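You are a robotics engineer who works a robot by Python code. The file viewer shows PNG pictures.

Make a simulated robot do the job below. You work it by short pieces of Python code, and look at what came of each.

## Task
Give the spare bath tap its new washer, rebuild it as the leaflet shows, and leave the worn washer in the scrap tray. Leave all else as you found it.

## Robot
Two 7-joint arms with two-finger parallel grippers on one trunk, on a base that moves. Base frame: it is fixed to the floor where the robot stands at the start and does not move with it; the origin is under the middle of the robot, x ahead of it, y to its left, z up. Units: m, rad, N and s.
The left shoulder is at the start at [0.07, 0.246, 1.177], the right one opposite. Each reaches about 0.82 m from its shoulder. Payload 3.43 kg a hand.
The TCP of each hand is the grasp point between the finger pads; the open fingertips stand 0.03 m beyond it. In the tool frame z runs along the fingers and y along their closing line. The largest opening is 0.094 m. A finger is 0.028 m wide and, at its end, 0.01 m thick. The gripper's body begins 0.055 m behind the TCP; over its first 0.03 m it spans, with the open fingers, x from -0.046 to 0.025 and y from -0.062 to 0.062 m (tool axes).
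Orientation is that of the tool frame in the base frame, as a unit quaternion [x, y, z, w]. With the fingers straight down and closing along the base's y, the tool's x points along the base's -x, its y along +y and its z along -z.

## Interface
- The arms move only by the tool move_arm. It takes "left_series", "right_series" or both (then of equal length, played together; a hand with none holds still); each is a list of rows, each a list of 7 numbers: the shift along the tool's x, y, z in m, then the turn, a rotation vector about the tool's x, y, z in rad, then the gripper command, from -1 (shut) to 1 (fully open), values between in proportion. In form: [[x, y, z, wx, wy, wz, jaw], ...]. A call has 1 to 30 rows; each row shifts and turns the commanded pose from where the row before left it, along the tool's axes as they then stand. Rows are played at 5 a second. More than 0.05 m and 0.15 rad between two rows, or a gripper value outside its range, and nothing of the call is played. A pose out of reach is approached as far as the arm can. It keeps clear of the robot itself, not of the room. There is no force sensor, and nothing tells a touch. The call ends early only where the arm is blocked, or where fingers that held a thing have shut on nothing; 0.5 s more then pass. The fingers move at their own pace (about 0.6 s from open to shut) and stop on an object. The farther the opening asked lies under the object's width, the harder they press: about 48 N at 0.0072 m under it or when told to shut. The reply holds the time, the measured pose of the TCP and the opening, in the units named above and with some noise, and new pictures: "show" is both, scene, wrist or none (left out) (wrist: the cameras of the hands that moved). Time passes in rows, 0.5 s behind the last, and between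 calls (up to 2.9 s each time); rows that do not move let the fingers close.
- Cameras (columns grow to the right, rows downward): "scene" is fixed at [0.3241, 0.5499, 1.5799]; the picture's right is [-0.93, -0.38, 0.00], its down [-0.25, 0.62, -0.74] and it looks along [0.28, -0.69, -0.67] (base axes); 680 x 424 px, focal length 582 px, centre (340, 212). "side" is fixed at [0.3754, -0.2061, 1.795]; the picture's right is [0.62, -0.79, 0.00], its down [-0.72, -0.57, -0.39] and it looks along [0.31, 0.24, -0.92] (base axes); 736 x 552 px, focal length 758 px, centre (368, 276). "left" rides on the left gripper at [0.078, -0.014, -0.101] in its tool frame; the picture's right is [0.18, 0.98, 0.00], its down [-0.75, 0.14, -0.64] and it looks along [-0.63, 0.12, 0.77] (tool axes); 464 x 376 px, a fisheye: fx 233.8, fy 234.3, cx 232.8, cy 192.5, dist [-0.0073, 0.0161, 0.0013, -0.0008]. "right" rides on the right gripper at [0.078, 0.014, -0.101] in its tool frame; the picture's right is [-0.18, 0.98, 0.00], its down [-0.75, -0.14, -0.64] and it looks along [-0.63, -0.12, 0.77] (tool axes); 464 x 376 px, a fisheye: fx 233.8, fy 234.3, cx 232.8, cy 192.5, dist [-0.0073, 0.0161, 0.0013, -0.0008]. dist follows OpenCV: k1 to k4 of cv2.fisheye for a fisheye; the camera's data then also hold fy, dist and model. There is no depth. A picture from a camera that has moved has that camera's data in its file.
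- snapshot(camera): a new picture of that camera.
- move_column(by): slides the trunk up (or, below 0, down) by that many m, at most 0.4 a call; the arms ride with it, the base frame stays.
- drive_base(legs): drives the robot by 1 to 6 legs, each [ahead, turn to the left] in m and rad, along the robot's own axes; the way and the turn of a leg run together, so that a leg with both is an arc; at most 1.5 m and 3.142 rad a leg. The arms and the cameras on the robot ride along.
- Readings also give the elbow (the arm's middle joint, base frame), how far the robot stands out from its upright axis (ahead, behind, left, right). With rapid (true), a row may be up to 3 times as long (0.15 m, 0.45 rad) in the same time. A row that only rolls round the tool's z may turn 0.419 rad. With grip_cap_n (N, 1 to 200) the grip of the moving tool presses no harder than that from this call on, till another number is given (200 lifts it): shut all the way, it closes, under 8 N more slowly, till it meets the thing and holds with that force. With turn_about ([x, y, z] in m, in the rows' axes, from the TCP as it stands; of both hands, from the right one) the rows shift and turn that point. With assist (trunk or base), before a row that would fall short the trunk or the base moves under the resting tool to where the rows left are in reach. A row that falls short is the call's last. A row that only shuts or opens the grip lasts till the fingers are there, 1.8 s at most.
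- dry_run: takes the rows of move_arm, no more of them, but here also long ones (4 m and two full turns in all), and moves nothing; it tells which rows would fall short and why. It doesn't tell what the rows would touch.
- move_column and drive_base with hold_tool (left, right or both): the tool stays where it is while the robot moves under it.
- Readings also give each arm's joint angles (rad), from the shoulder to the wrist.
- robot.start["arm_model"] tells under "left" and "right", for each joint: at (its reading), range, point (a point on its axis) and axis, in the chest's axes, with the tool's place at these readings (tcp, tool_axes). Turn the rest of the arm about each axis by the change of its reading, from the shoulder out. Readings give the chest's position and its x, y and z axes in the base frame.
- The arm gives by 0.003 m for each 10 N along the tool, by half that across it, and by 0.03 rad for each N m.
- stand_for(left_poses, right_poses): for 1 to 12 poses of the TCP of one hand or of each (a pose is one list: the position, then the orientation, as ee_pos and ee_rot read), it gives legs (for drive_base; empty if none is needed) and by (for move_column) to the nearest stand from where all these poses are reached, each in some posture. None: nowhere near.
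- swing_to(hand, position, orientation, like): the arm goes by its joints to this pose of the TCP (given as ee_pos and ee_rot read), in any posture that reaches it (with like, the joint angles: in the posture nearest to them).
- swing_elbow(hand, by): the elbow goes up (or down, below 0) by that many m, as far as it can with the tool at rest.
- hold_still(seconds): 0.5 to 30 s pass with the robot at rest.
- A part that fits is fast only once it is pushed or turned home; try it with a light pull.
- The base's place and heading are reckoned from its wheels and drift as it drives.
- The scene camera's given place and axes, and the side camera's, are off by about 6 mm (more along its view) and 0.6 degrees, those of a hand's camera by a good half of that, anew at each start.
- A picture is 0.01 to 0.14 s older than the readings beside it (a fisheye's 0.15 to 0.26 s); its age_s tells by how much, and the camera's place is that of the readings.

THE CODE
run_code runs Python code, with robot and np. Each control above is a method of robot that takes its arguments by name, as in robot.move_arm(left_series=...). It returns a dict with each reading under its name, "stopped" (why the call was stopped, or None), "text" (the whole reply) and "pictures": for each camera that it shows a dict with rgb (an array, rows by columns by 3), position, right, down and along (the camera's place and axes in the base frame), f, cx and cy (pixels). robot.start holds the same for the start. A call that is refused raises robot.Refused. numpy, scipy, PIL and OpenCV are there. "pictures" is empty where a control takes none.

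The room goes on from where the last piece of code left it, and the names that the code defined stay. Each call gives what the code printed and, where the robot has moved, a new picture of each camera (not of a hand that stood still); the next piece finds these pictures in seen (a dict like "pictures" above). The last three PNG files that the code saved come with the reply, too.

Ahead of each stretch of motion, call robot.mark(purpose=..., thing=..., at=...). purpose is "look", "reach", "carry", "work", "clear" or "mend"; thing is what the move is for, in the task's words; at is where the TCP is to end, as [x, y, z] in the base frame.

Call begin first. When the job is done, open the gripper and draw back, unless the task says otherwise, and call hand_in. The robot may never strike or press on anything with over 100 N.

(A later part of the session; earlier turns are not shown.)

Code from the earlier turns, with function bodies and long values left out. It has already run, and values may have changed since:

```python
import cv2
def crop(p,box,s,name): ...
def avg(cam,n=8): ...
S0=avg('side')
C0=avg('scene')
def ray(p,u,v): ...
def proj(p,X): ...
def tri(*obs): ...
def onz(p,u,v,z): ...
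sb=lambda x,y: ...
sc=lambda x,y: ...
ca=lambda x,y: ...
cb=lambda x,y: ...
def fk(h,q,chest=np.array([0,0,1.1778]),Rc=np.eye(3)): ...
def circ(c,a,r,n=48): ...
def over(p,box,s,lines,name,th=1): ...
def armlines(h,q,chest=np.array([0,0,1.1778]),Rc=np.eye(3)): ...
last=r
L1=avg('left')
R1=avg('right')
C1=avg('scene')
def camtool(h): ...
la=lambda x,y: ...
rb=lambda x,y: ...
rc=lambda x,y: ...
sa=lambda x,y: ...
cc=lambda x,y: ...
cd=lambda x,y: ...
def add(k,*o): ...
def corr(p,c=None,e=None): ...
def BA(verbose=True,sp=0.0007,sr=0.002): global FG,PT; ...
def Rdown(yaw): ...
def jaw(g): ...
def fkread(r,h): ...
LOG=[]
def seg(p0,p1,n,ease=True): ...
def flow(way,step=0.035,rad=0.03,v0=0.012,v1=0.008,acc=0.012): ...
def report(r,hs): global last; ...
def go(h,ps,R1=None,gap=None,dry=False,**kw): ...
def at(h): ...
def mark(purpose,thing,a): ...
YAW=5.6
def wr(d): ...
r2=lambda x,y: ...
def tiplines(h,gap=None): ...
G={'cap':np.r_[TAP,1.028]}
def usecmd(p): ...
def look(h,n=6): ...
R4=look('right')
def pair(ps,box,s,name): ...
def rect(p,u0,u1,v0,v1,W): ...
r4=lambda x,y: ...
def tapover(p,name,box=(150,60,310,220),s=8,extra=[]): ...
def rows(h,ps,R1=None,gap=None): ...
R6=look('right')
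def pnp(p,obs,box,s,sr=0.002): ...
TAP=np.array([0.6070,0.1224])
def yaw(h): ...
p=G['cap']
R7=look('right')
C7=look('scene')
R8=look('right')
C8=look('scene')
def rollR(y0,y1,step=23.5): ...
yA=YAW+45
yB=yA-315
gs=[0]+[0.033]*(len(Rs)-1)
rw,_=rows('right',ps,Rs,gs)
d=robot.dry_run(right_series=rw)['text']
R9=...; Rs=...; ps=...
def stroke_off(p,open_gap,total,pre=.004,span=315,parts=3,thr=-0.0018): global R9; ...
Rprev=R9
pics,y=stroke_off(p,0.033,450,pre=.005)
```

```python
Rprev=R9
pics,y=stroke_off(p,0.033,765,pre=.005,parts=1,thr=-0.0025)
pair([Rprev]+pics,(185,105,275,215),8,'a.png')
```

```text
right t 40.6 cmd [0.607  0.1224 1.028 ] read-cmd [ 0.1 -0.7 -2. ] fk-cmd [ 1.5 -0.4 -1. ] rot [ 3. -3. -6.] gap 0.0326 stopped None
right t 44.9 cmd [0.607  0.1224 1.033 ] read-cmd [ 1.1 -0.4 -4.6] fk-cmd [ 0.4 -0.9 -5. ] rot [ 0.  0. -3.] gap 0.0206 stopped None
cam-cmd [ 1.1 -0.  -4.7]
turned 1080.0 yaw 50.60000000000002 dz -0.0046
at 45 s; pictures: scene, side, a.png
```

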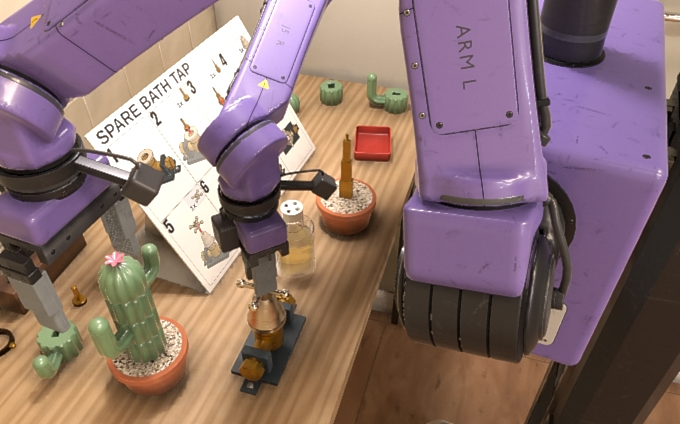

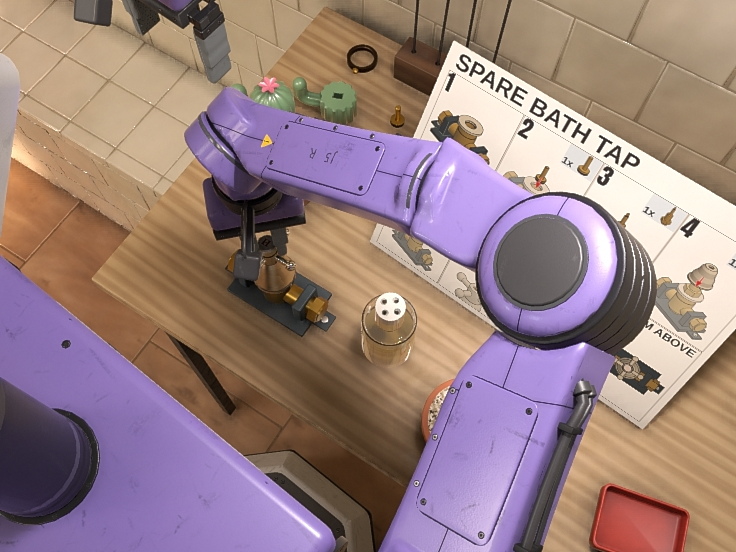

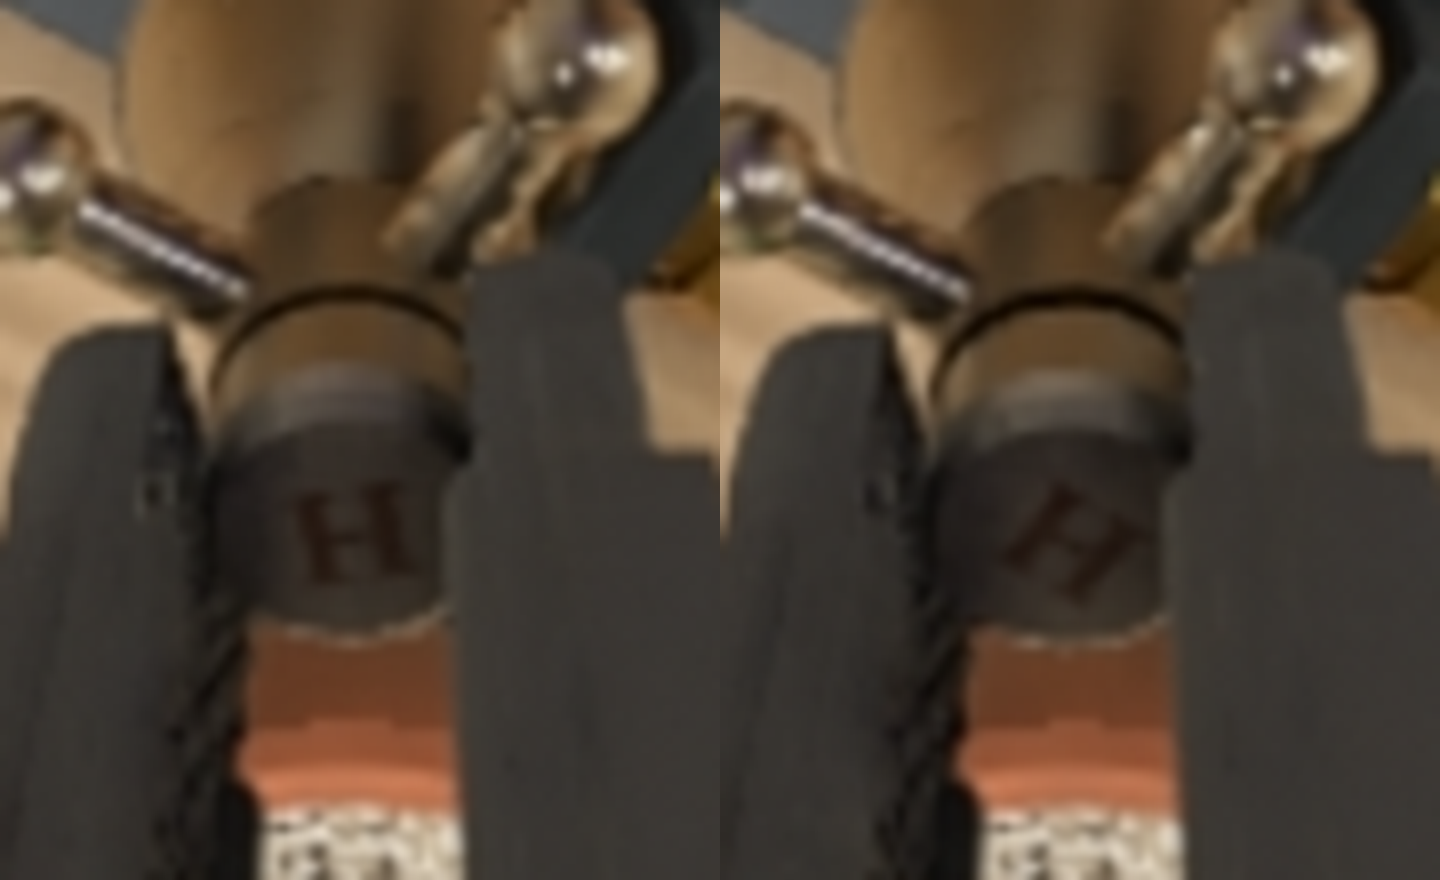

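```python
Rprev=R9
p=G['cap']+[0,0,.001]
pics,y=stroke_off(p,0.033,1080,pre=.005,parts=1,thr=-0.0025)
pair([Rprev]+pics,(185,105,275,215),8,'a.png')
```

```text
right t 48.8 cmd [0.607  0.1224 1.029 ] read-cmd [ 0.8  0.1 -1.1] fk-cmd [-1.2 -0.7 -2.7] rot [-0.  3.  1.] gap 0.0326 stopped None
right t 53.1 cmd [0.607  0.1224 1.034 ] read-cmd [ 0.6 -0.1 -0.3] fk-cmd [ 1.1  0.5 -0.9] rot [4. 2. 1.] gap 0.0208 stopped None
cam-cmd [ 1.1  0.7 -1.6]
turned 1395.0 yaw 50.60000000000002 dz -0.0009
at 53 s; pictures: scene, right, side, a.png
```

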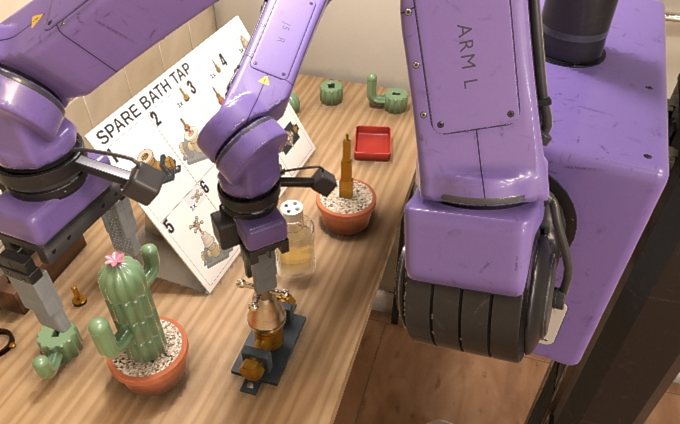

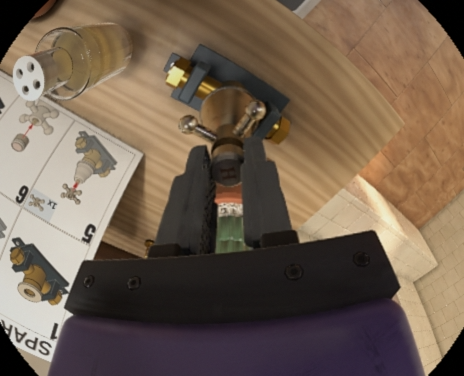

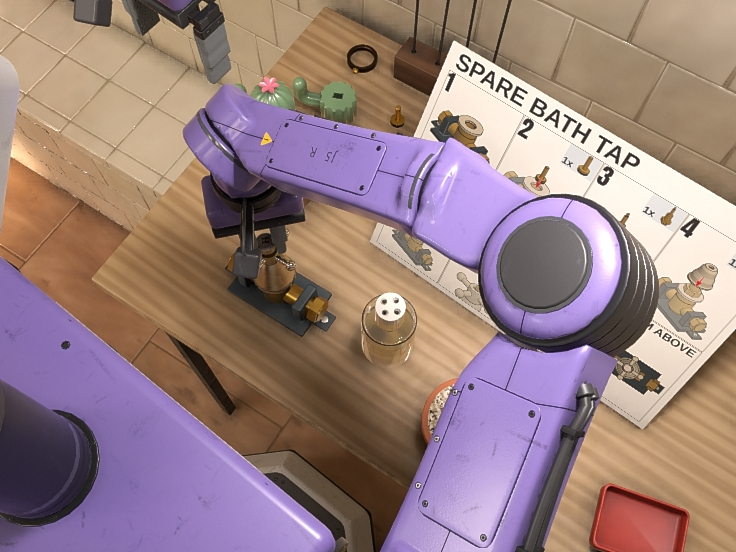

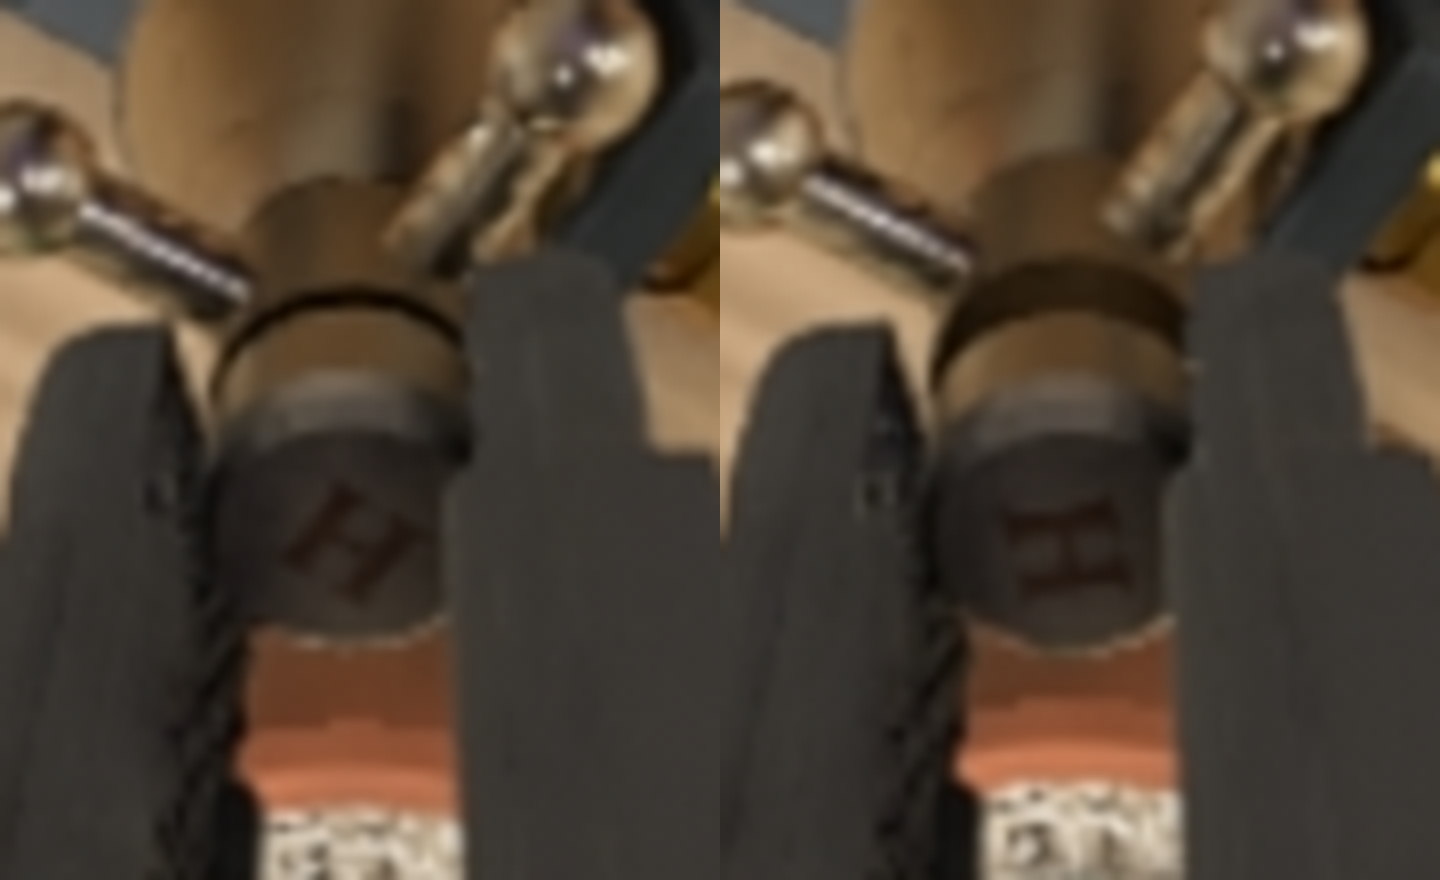

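```python
from scipy.ndimage import gaussian_filter
def ortho(p,x0,x1,y0,y1,z,res=.0005):
    Y,X=np.meshgrid(np.arange(y0,y1,res),np.arange(x0,x1,res)); P_=np.stack([X,Y,np.full_like(X,z)],-1)
    uv=(proj(corr(p),P_)-.5).astype(np.float32); return cv2.remap(p['rgb'],uv[...,0],uv[...,1],cv2.INTER_CUBIC)
def sweep(a,b,reg):
    zs=np.arange(.85,.872,.0005); sc_=[]
    for z in zs:
        A,B=[ortho(q,*reg,z).astype(float).mean(2) for q in(a,b)]
        A,B=[gaussian_filter(q,2)-gaussian_filter(q,10) for q in(A,B)]; sc_.append((A*B).sum()/np.sqrt((A*A).sum()*(B*B).sum()))
    return zs[np.argmax(sc_)].round(4),np.max(sc_).round(2)
print(sweep(R4,R6,(.50,.555,.16,.22)),sweep(R4,L1,(.61,.66,.22,.30)),sweep(R4,C0,(.52,.6,.24,.30)),sweep(R6,C1,(.50,.555,.16,.22)),sweep(R1,C1,(.56,.7,-.33,-.26)),sweep(R1,S0,(.67,.72,-.1,.1)))
Rcapfree=R9
PK={'cap':np.array([0.548,-0.08,0.8925])}
mark('carry','cap of the spare bath tap',PK['cap'])
path=flow([at('right'),np.r_[TAP,1.065],[.55,-.04,1.04],[.548,-.08,.96],PK['cap']],v0=.006,v1=.003)
n=len(path); Rs=[Rdown(YAW+45*(1-np.clip((i-1)/6,0,1))) for i in range(n)]
r=go('right',path,Rs)
Ra=look('right');Ca=look('scene'); crop(Ra,(160,70,300,220),7,'a.png'); crop(Ca,(290,190,400,310),8,'b.png')
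```

```text
(np.float64(0.855), np.float64(0.99)) (np.float64(0.86), np.float64(0.97)) (np.float64(0.872), np.float64(0.02)) (np.float64(0.856), np.float64(0.33)) (np.float64(0.8565), np.float64(0.28)) (np.float64(0.864), np.float64(0.3))
right t 56.2 cmd [ 0.548  -0.08    0.8925] read-cmd [ 0.2 -0.3 -1.9] fk-cmd [ 0.2  0.5 -2.3] rot [4. 4. 2.] gap 0.0208 stopped None
cam-cmd [ 1.5 -0.4 -0.8]
at 56 s; pictures: scene, right, side, a.png, b.png
```

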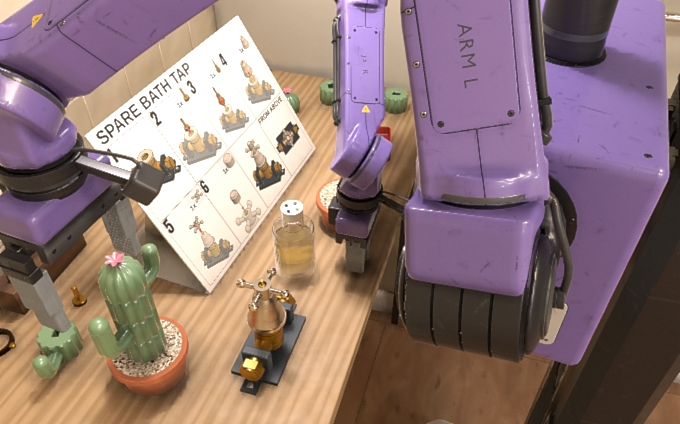

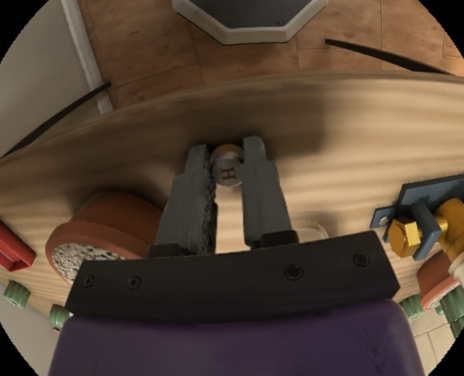

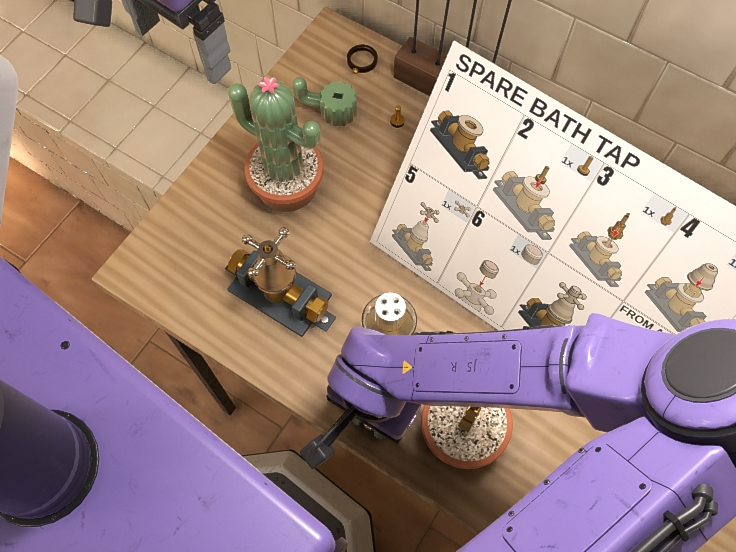

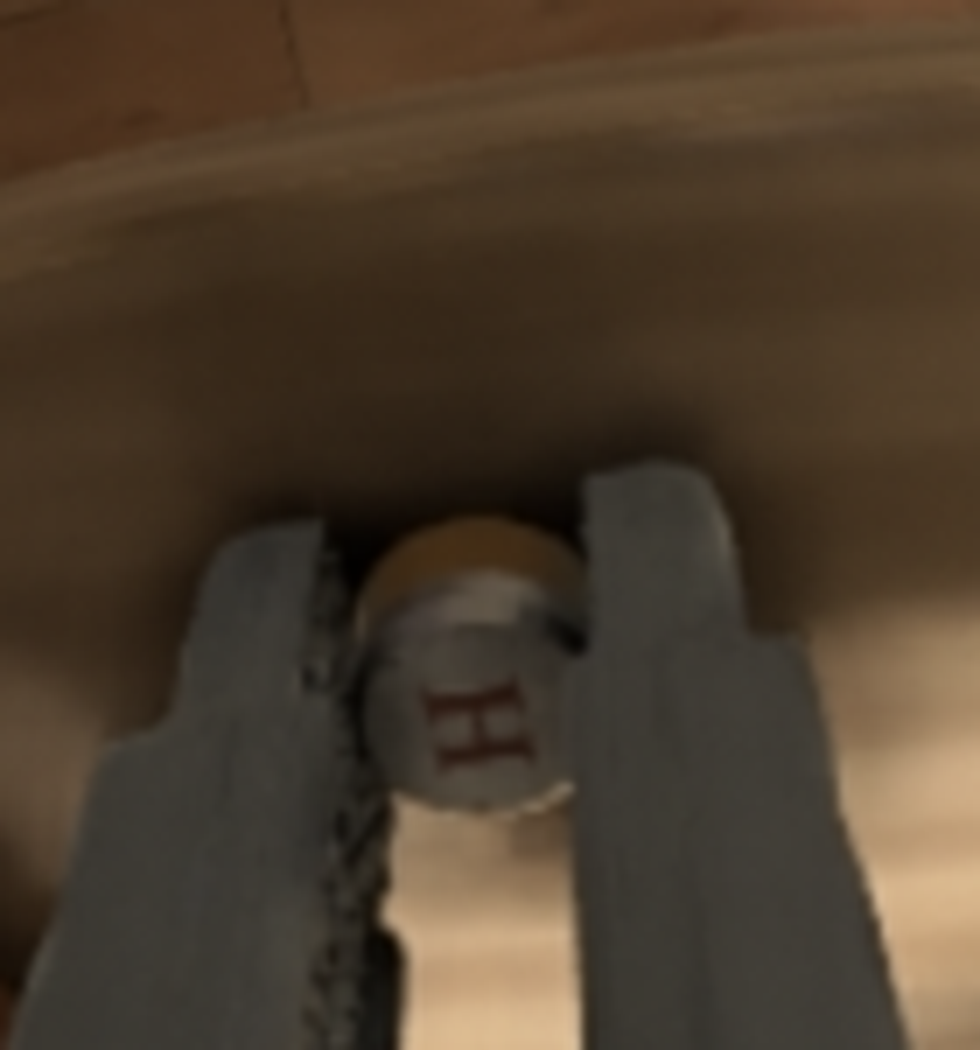

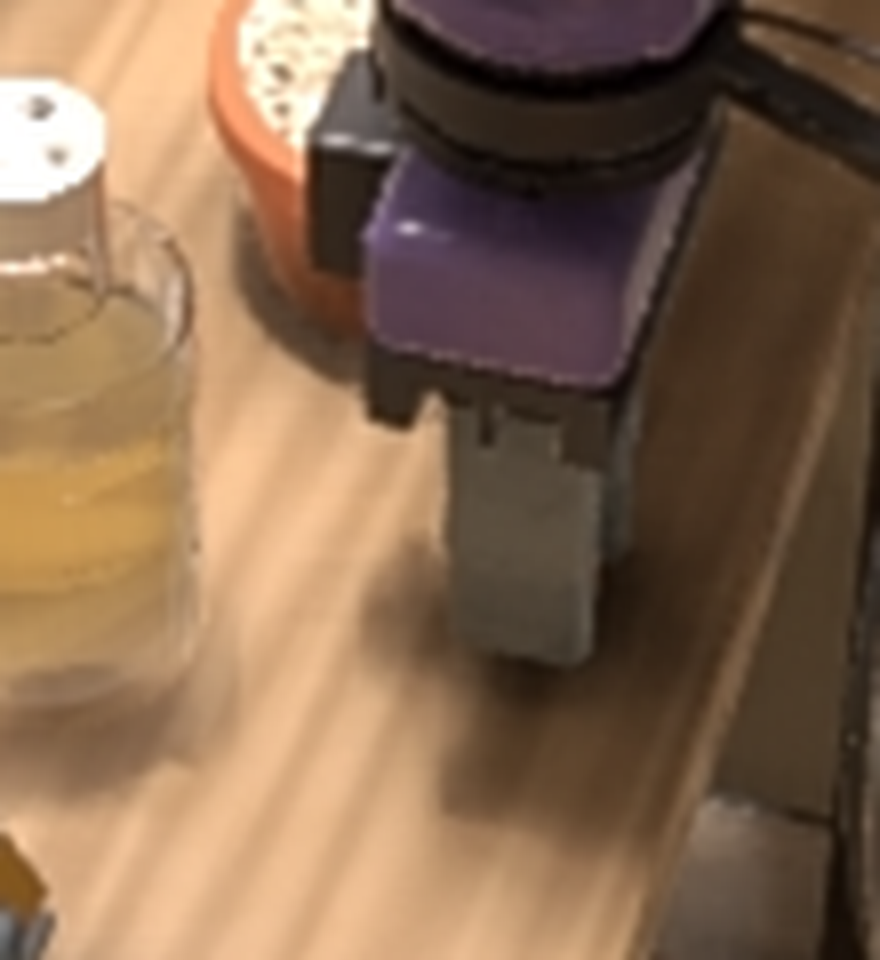

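```python
print(sweep(R4,Ra,(.56,.60,-.02,.03)),sweep(R1,Ra,(.565,.60,-.02,.03)))
PK['cap']=np.array([0.548,-0.08,0.8885])
r=go('right',seg(at('right'),PK['cap'],2))
Rb=look('right');Sb=look('side');Cb=look('scene')
pair([Ra,Rb],(160,70,300,220),6,'a.png'); crop(Sb,(230,215,310,305),12,'b.png'); crop(Cb,(225,255,305,345),12,'c.png')
```

```text
(np.float64(0.8585), np.float64(0.95)) (np.float64(0.859), np.float64(0.93))
right t 57.2 cmd [ 0.548  -0.08    0.8885] read-cmd [ 0.6 -0.3  1.9] fk-cmd [0.5 0.3 1.8] rot [2. 2. 4.] gap 0.0208 stopped None
cam-cmd [0.3 0.1 0.8]
at 57 s; pictures: scene, side, a.png, b.png, c.png
```

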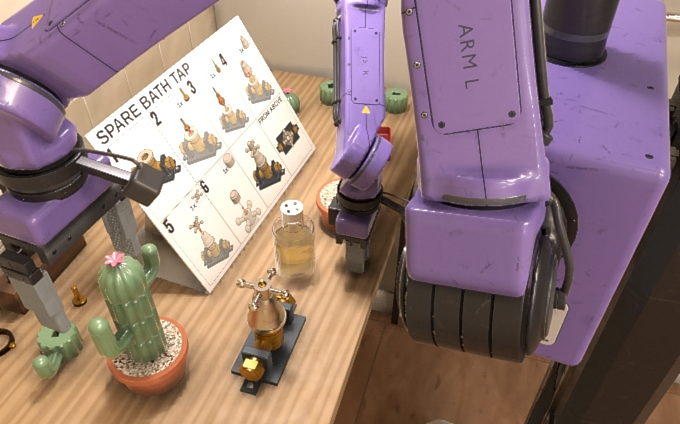

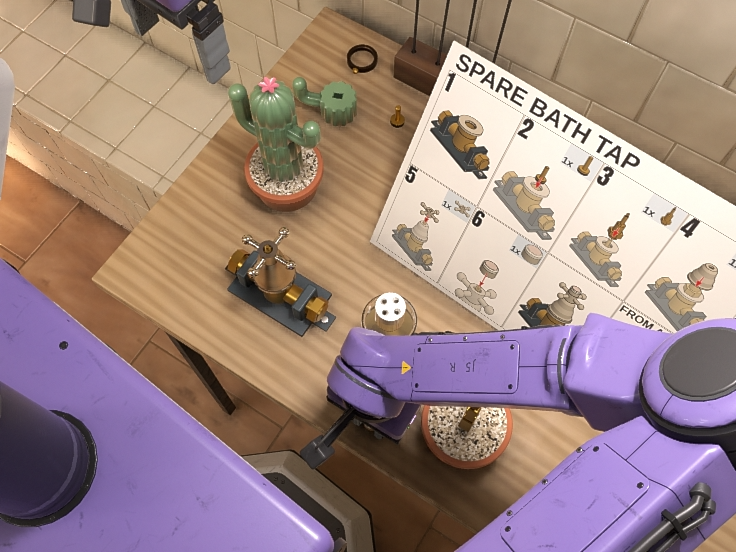

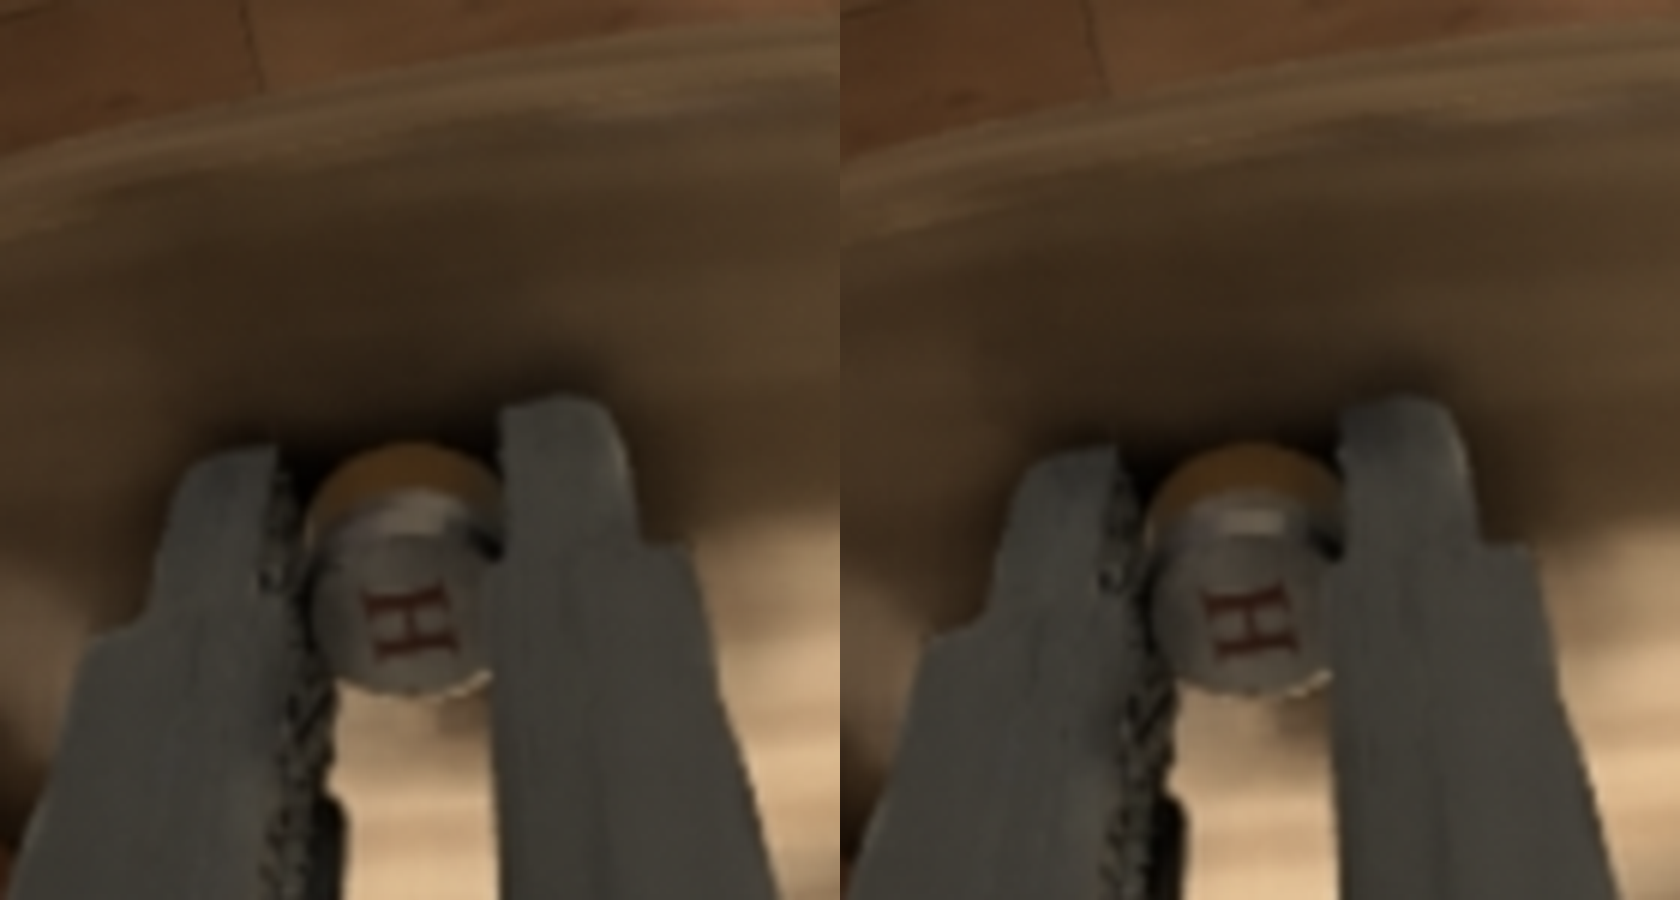

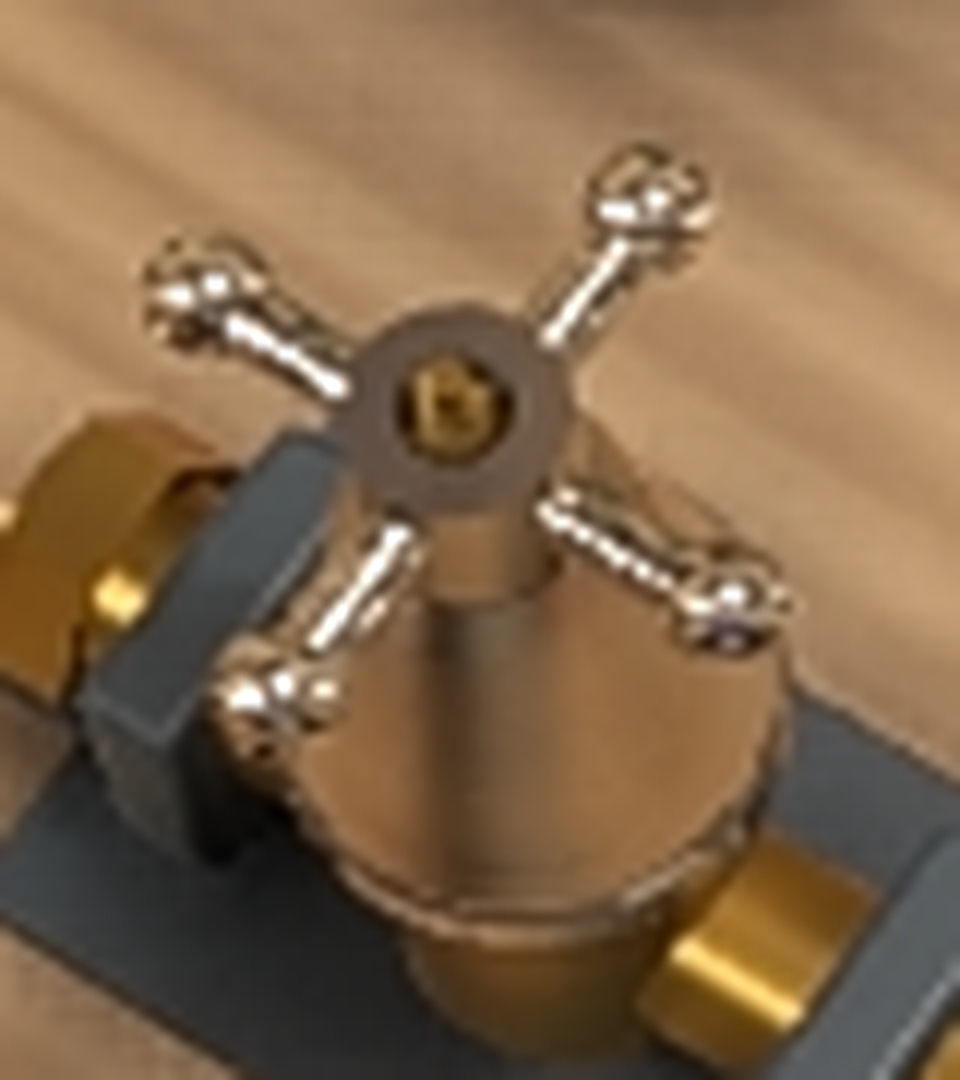

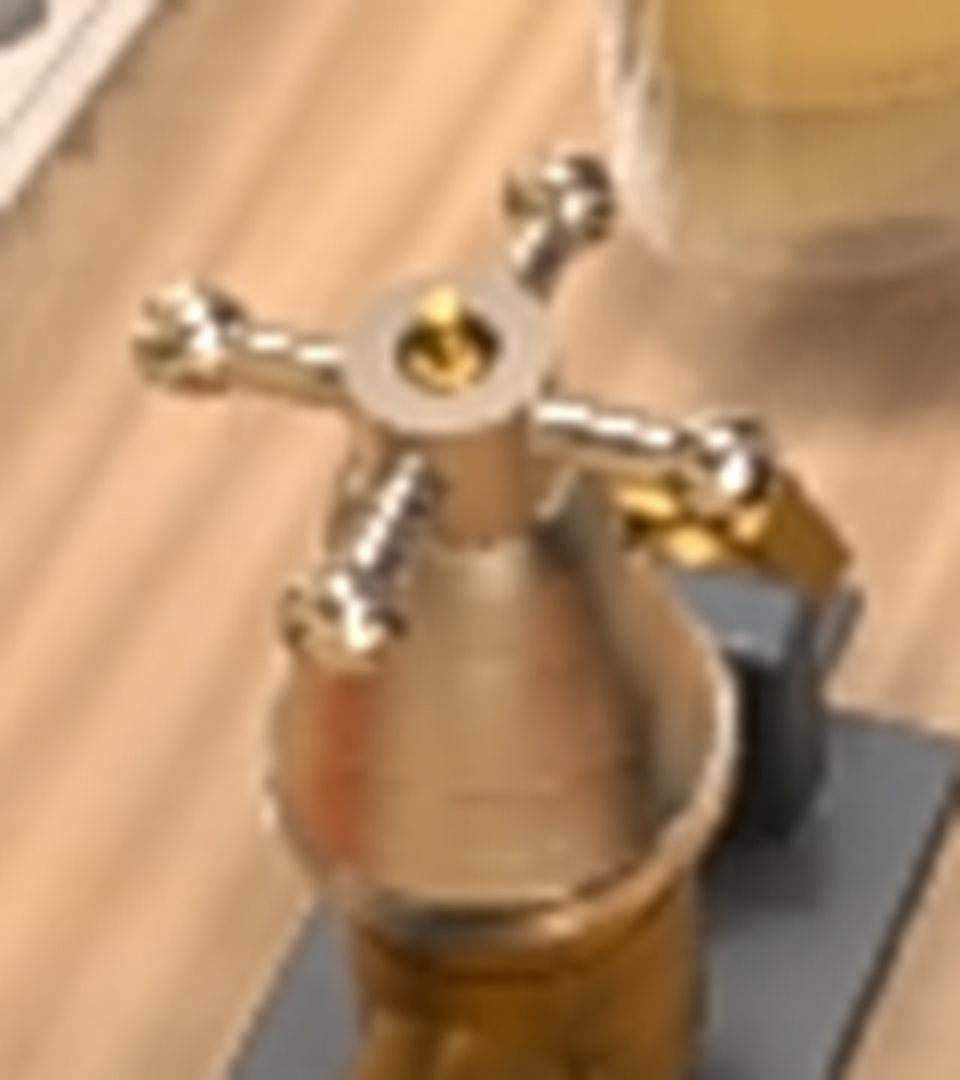

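```python
PK['cap']=np.array([0.548,-0.08,0.8915])
mark('clear','cap of the spare bath tap',PK['cap'])
r=go('right',[PK['cap']]*2,gap=[0,0.036])
Rcappark=look('right')
G['handle']=np.r_[TAP-[.0004,0],1.0096]
mark('reach','cross handle of the spare bath tap',G['handle'])
path=flow([at('right'),[.548,-.08,1.03],np.r_[G['handle'][:2],1.065],G['handle']],v1=.004); path.append(path[-1])
n=len(path); r=go('right',path,gap=list(np.interp(np.arange(n),[0,2,6,n],[.036,.036,.092,.092])))
Rh=look('right');Ch=look('scene'); tapover(Rh,'a.png',box=(130,50,330,230),s=6.5,extra=tiplines('right')); pair([Rb,Rcappark],(160,70,300,220),5,'b.png'); crop(Ch,(220,235,400,345),7,'c.png')
```

```text
right t 58.0 cmd [ 0.548  -0.08    0.8915] read-cmd [ 0.7 -0.9 -1.4] fk-cmd [-1.2 -2.6 -1.9] rot [-0.  2.  4.] gap 0.0357 stopped None
cam-cmd [ 1.1 -0.4 -1.6]
right t 61.1 cmd [0.6066 0.1224 1.0096] read-cmd [ 3.4 -1.7 -2.5] fk-cmd [ 1.7 -2.1 -2. ] rot [2. 4. 4.] gap 0.0916 stopped None
cam-cmd [ 3.5 -1.  -1.3]
at 61 s; pictures: scene, right, side, a.png, b.png, c.png
```

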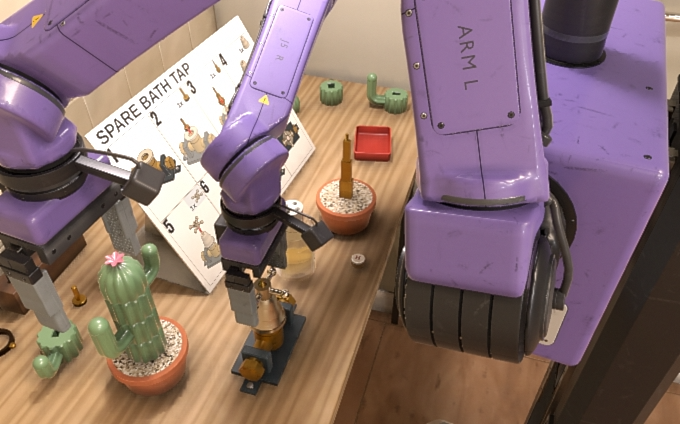

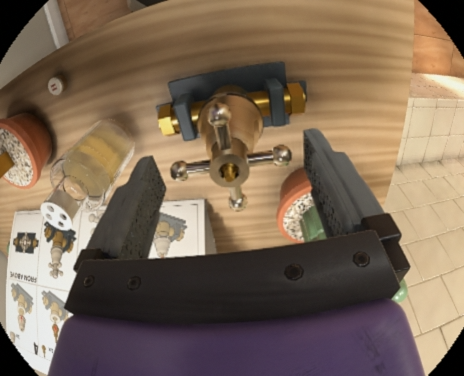

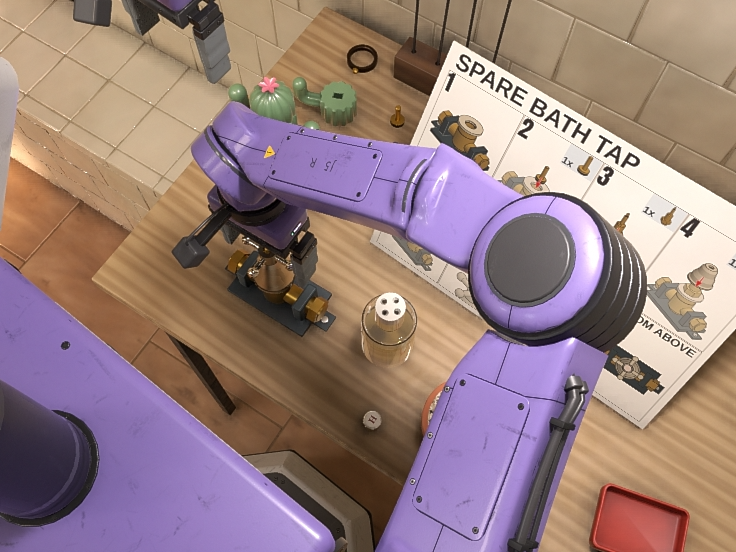

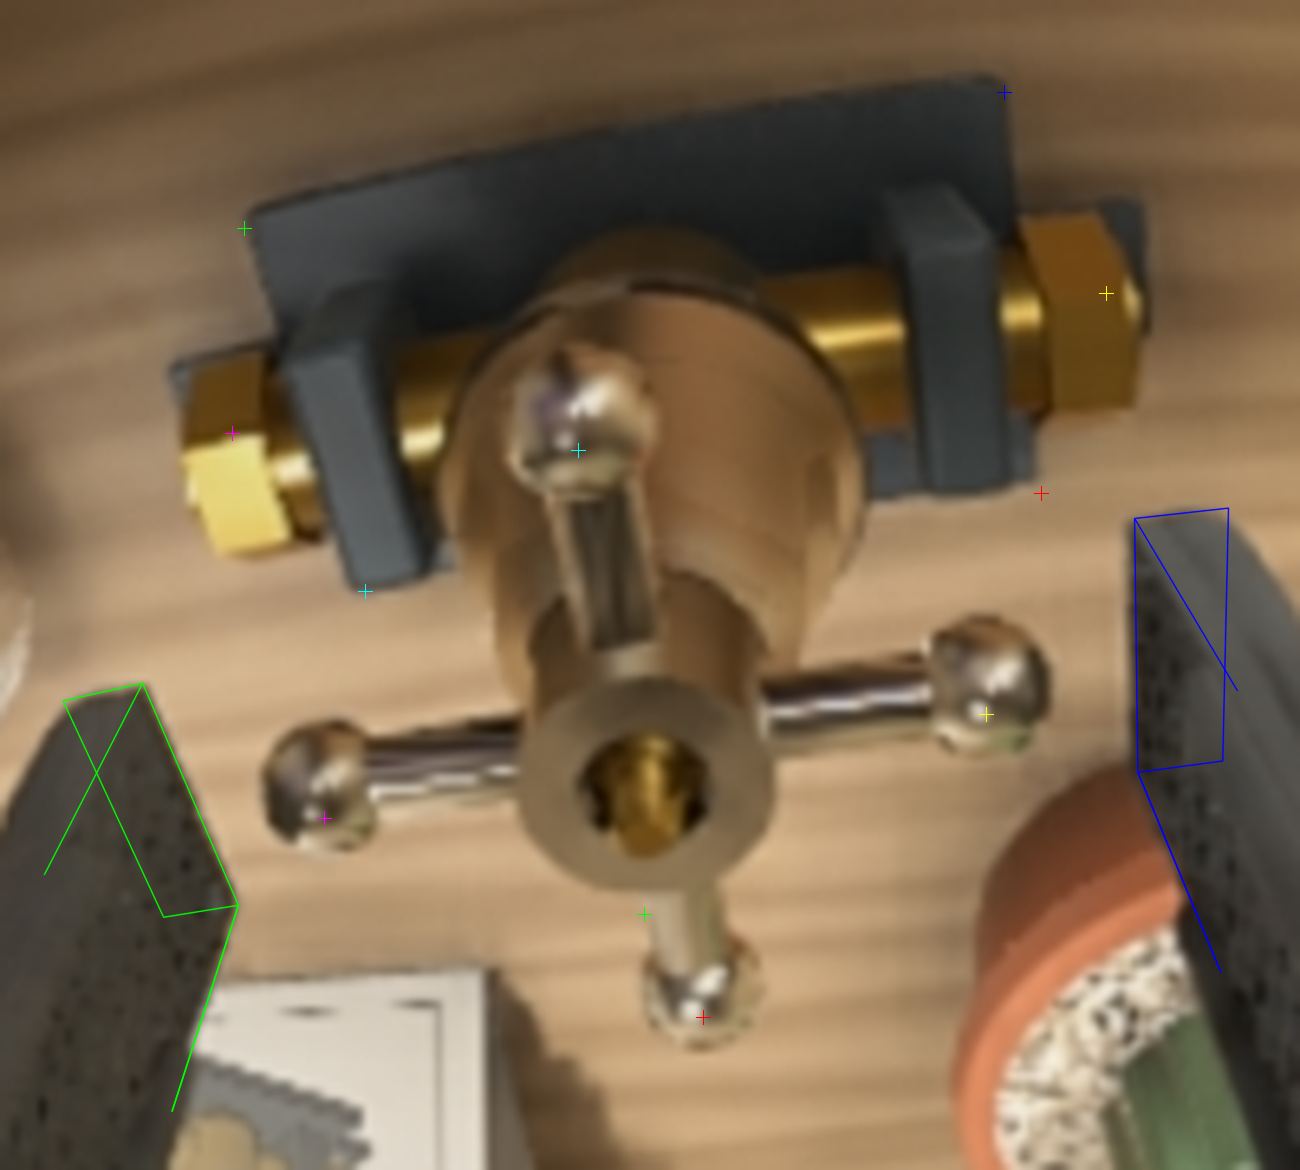

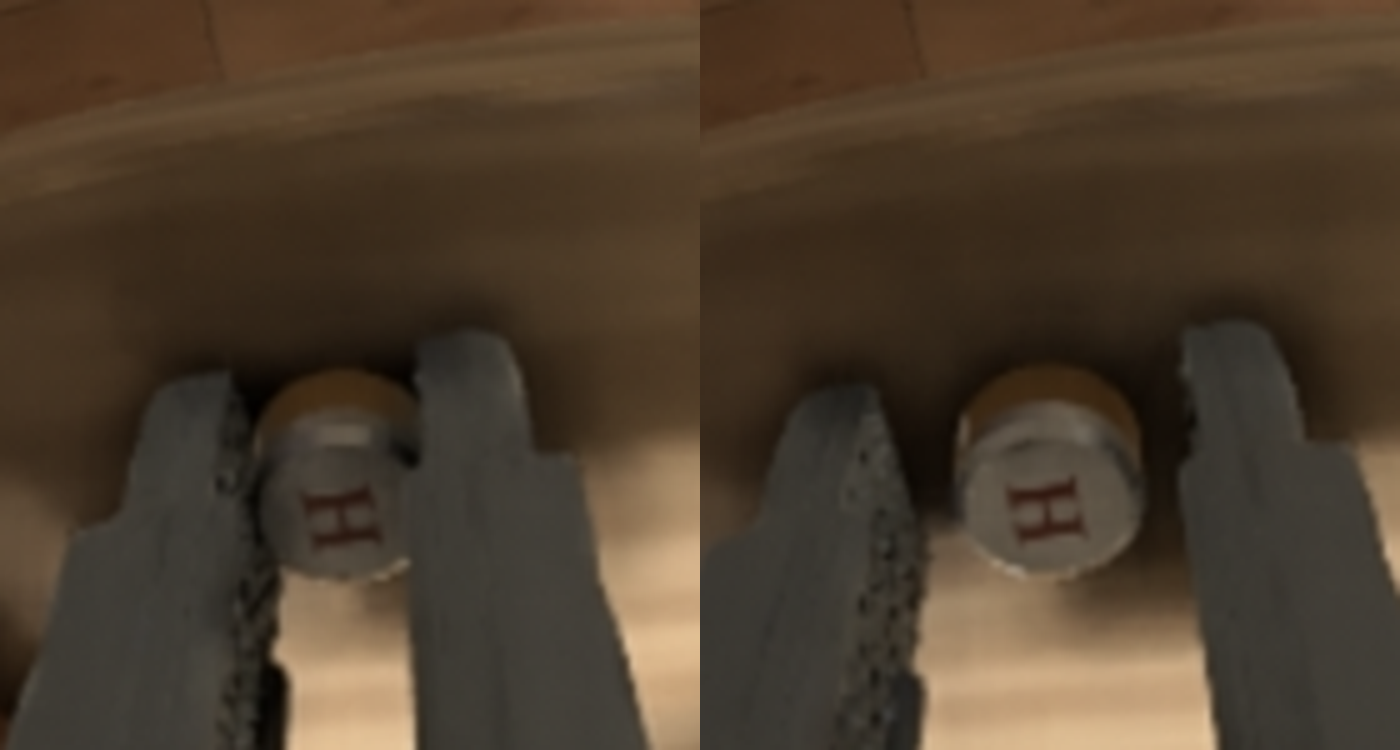

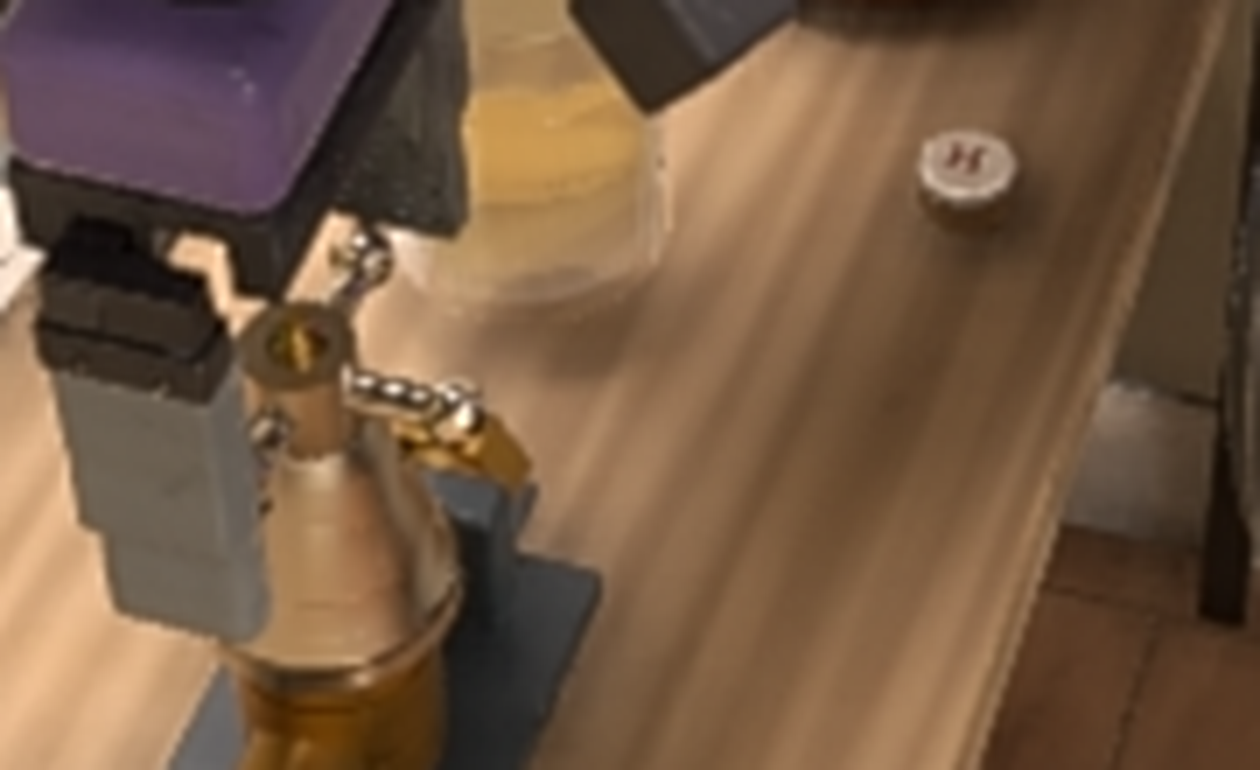

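```python
xh=pnp(Rh,[('ball+y',986,685),('ball-x',581,420),('ball-y',324,787),('ball+x',703,992),('plate-x-y',246,214),('plate-x+y',1002,76),('plate+x+y',1038,480)],(130,50),6.5)
for h,r,cm in LOG[-9:]+LOG[:4]:
    print(r['time'],r['robot x, y, heading'],r['chest position'],r['chest axes'][0],r['left_ee_pos'],r['right_joint angles'])
```

```text
true-cmd [ 2.  -0.2  1.8  0.4  0.1  0.8] sd [0.3 0.1 0.4 1.4 1.6 1.6] res [-0.1 -0.  -0.2 -0.2  0.2  0.4  0.1 -0.2 -0.1 -0.1  0.   0.3  0.2 -0.2]
36.6 [0.266, -0.0011, 0.004] [0.2716, 0.0012, 1.2475] [1.0, 0.0028, -0.001] [0.6912, 0.2905, 1.1673] [2.012, -0.119, 1.175, 1.712, 1.627, 1.3, -2.742]
40.6 [0.2661, -0.0011, 0.004] [0.2706, 0.0006, 1.2474] [1.0, 0.0027, 0.0] [0.6882, 0.2917, 1.1676] [2.217, -0.223, 1.037, 1.712, 1.962, 1.086, 2.707]
44.9 [0.2661, -0.0011, 0.004] [0.2696, 0.0004, 1.2461] [1.0, 0.0028, -0.0008] [0.6896, 0.2903, 1.1677] [2.005, -0.113, 1.182, 1.712, 1.618, 1.309, -2.745]
48.8 [0.266, -0.0011, 0.004] [0.2684, -0.0004, 1.2444] [1.0, 0.0027, -0.0001] [0.6916, 0.2906, 1.1699] [2.192, -0.208, 1.058, 1.707, 1.922, 1.122, 2.702]
53.1 [0.2661, -0.0011, 0.004] [0.2698, 0.0005, 1.246] [1.0, 0.0027, -0.0002] [0.6918, 0.2903, 1.1699] [2.004, -0.108, 1.196, 1.71, 1.609, 1.326, -2.756]
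56.2 [0.266, -0.0011, 0.004] [0.2697, 0.0006, 1.2463] [1.0, 0.0027, -0.0001] [0.6916, 0.2903, 1.1699] [1.883, 0.309, 0.737, 2.292, 1.038, 0.962, -1.534]
57.2 [0.266, -0.0011, 0.004] [0.2695, 0.0013, 1.2478] [1.0, 0.0028, 0.0005] [0.6893, 0.2916, 1.1678] [1.881, 0.305, 0.733, 2.29, 1.031, 0.962, -1.531]
58.0 [0.2661, -0.0011, 0.004] [0.2681, -0.0013, 1.2467] [1.0, 0.0027, -0.0001] [0.6895, 0.2894, 1.168] [1.883, 0.307, 0.733, 2.292, 1.033, 0.963, -1.531]
61.1 [0.266, -0.0011, 0.004] [0.2695, -0.0001, 1.2458] [1.0, 0.0027, -0.0001] [0.6894, 0.2897, 1.168] [1.983, -0.134, 1.14, 1.703, 1.62, 1.257, -1.946]
6.9 [0.2661, -0.0011, 0.004] [0.2698, -0.0011, 1.2463] [1.0, 0.0027, 0.0001] [0.6896, 0.2916, 1.1685] [2.098, -0.086, 1.237, 1.714, 1.691, 1.381, -2.028]
8.2 [0.2661, -0.0011, 0.004] [0.2701, -0.0013, 1.2463] [1.0, 0.0027, -0.0002] [0.6899, 0.2914, 1.1684] [2.019, -0.12, 1.175, 1.712, 1.639, 1.299, -1.963]
9.2 [0.266, -0.0011, 0.004] [0.2699, -0.0015, 1.2463] [1.0, 0.0027, 0.0] [0.6897, 0.2911, 1.1685] [2.018, -0.12, 1.173, 1.712, 1.639, 1.299, -1.965]
10.8 [0.2661, -0.0011, 0.004] [0.2692, -0.0004, 1.2475] [1.0, 0.0027, -0.0006] [0.6899, 0.2908, 1.1693] [2.08, -0.099, 1.21, 1.721, 1.684, 1.335, -1.998]
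at 61 s; pictures: none, as the robot has not moved
```

```python
G['handle']=at('right')+[-.002,0,-.0005]
mark('work','cross handle of the spare bath tap',G['handle']+[0,0,.035])
q=G['handle']
r=go('right',[q,q],gap=[.092,0]); Rh1=look('right')
r=go('right',[q+[0,0,d] for d in(.002,.005,.008)]); Rh2=look('right'); Ch2=look('scene')
pair([Rh1,Rh2],(150,80,310,230),5.5,'a.png'); pair([Ch,Ch2],(220,245,300,345),9,'b.png')
```

```text
right t 62.3 cmd [0.6046 0.1224 1.0091] read-cmd [ 0.4 -1.3 -1.8] fk-cmd [ 1.4 -1.7 -2.3] rot [-0.  4.  4.] gap 0.074 stopped None
cam-cmd [ 3.5 -0.  -2.4]
right t 63.4 cmd [0.6046 0.1224 1.0171] read-cmd [ 1.6  0.6 -0.7] fk-cmd [ 0.1 -1.2 -1.8] rot [2. 2. 4.] gap 0.074 stopped None
cam-cmd [ 1.2  1.1 -0.6]
at 63 s; pictures: scene, right, side, a.png, b.png
```

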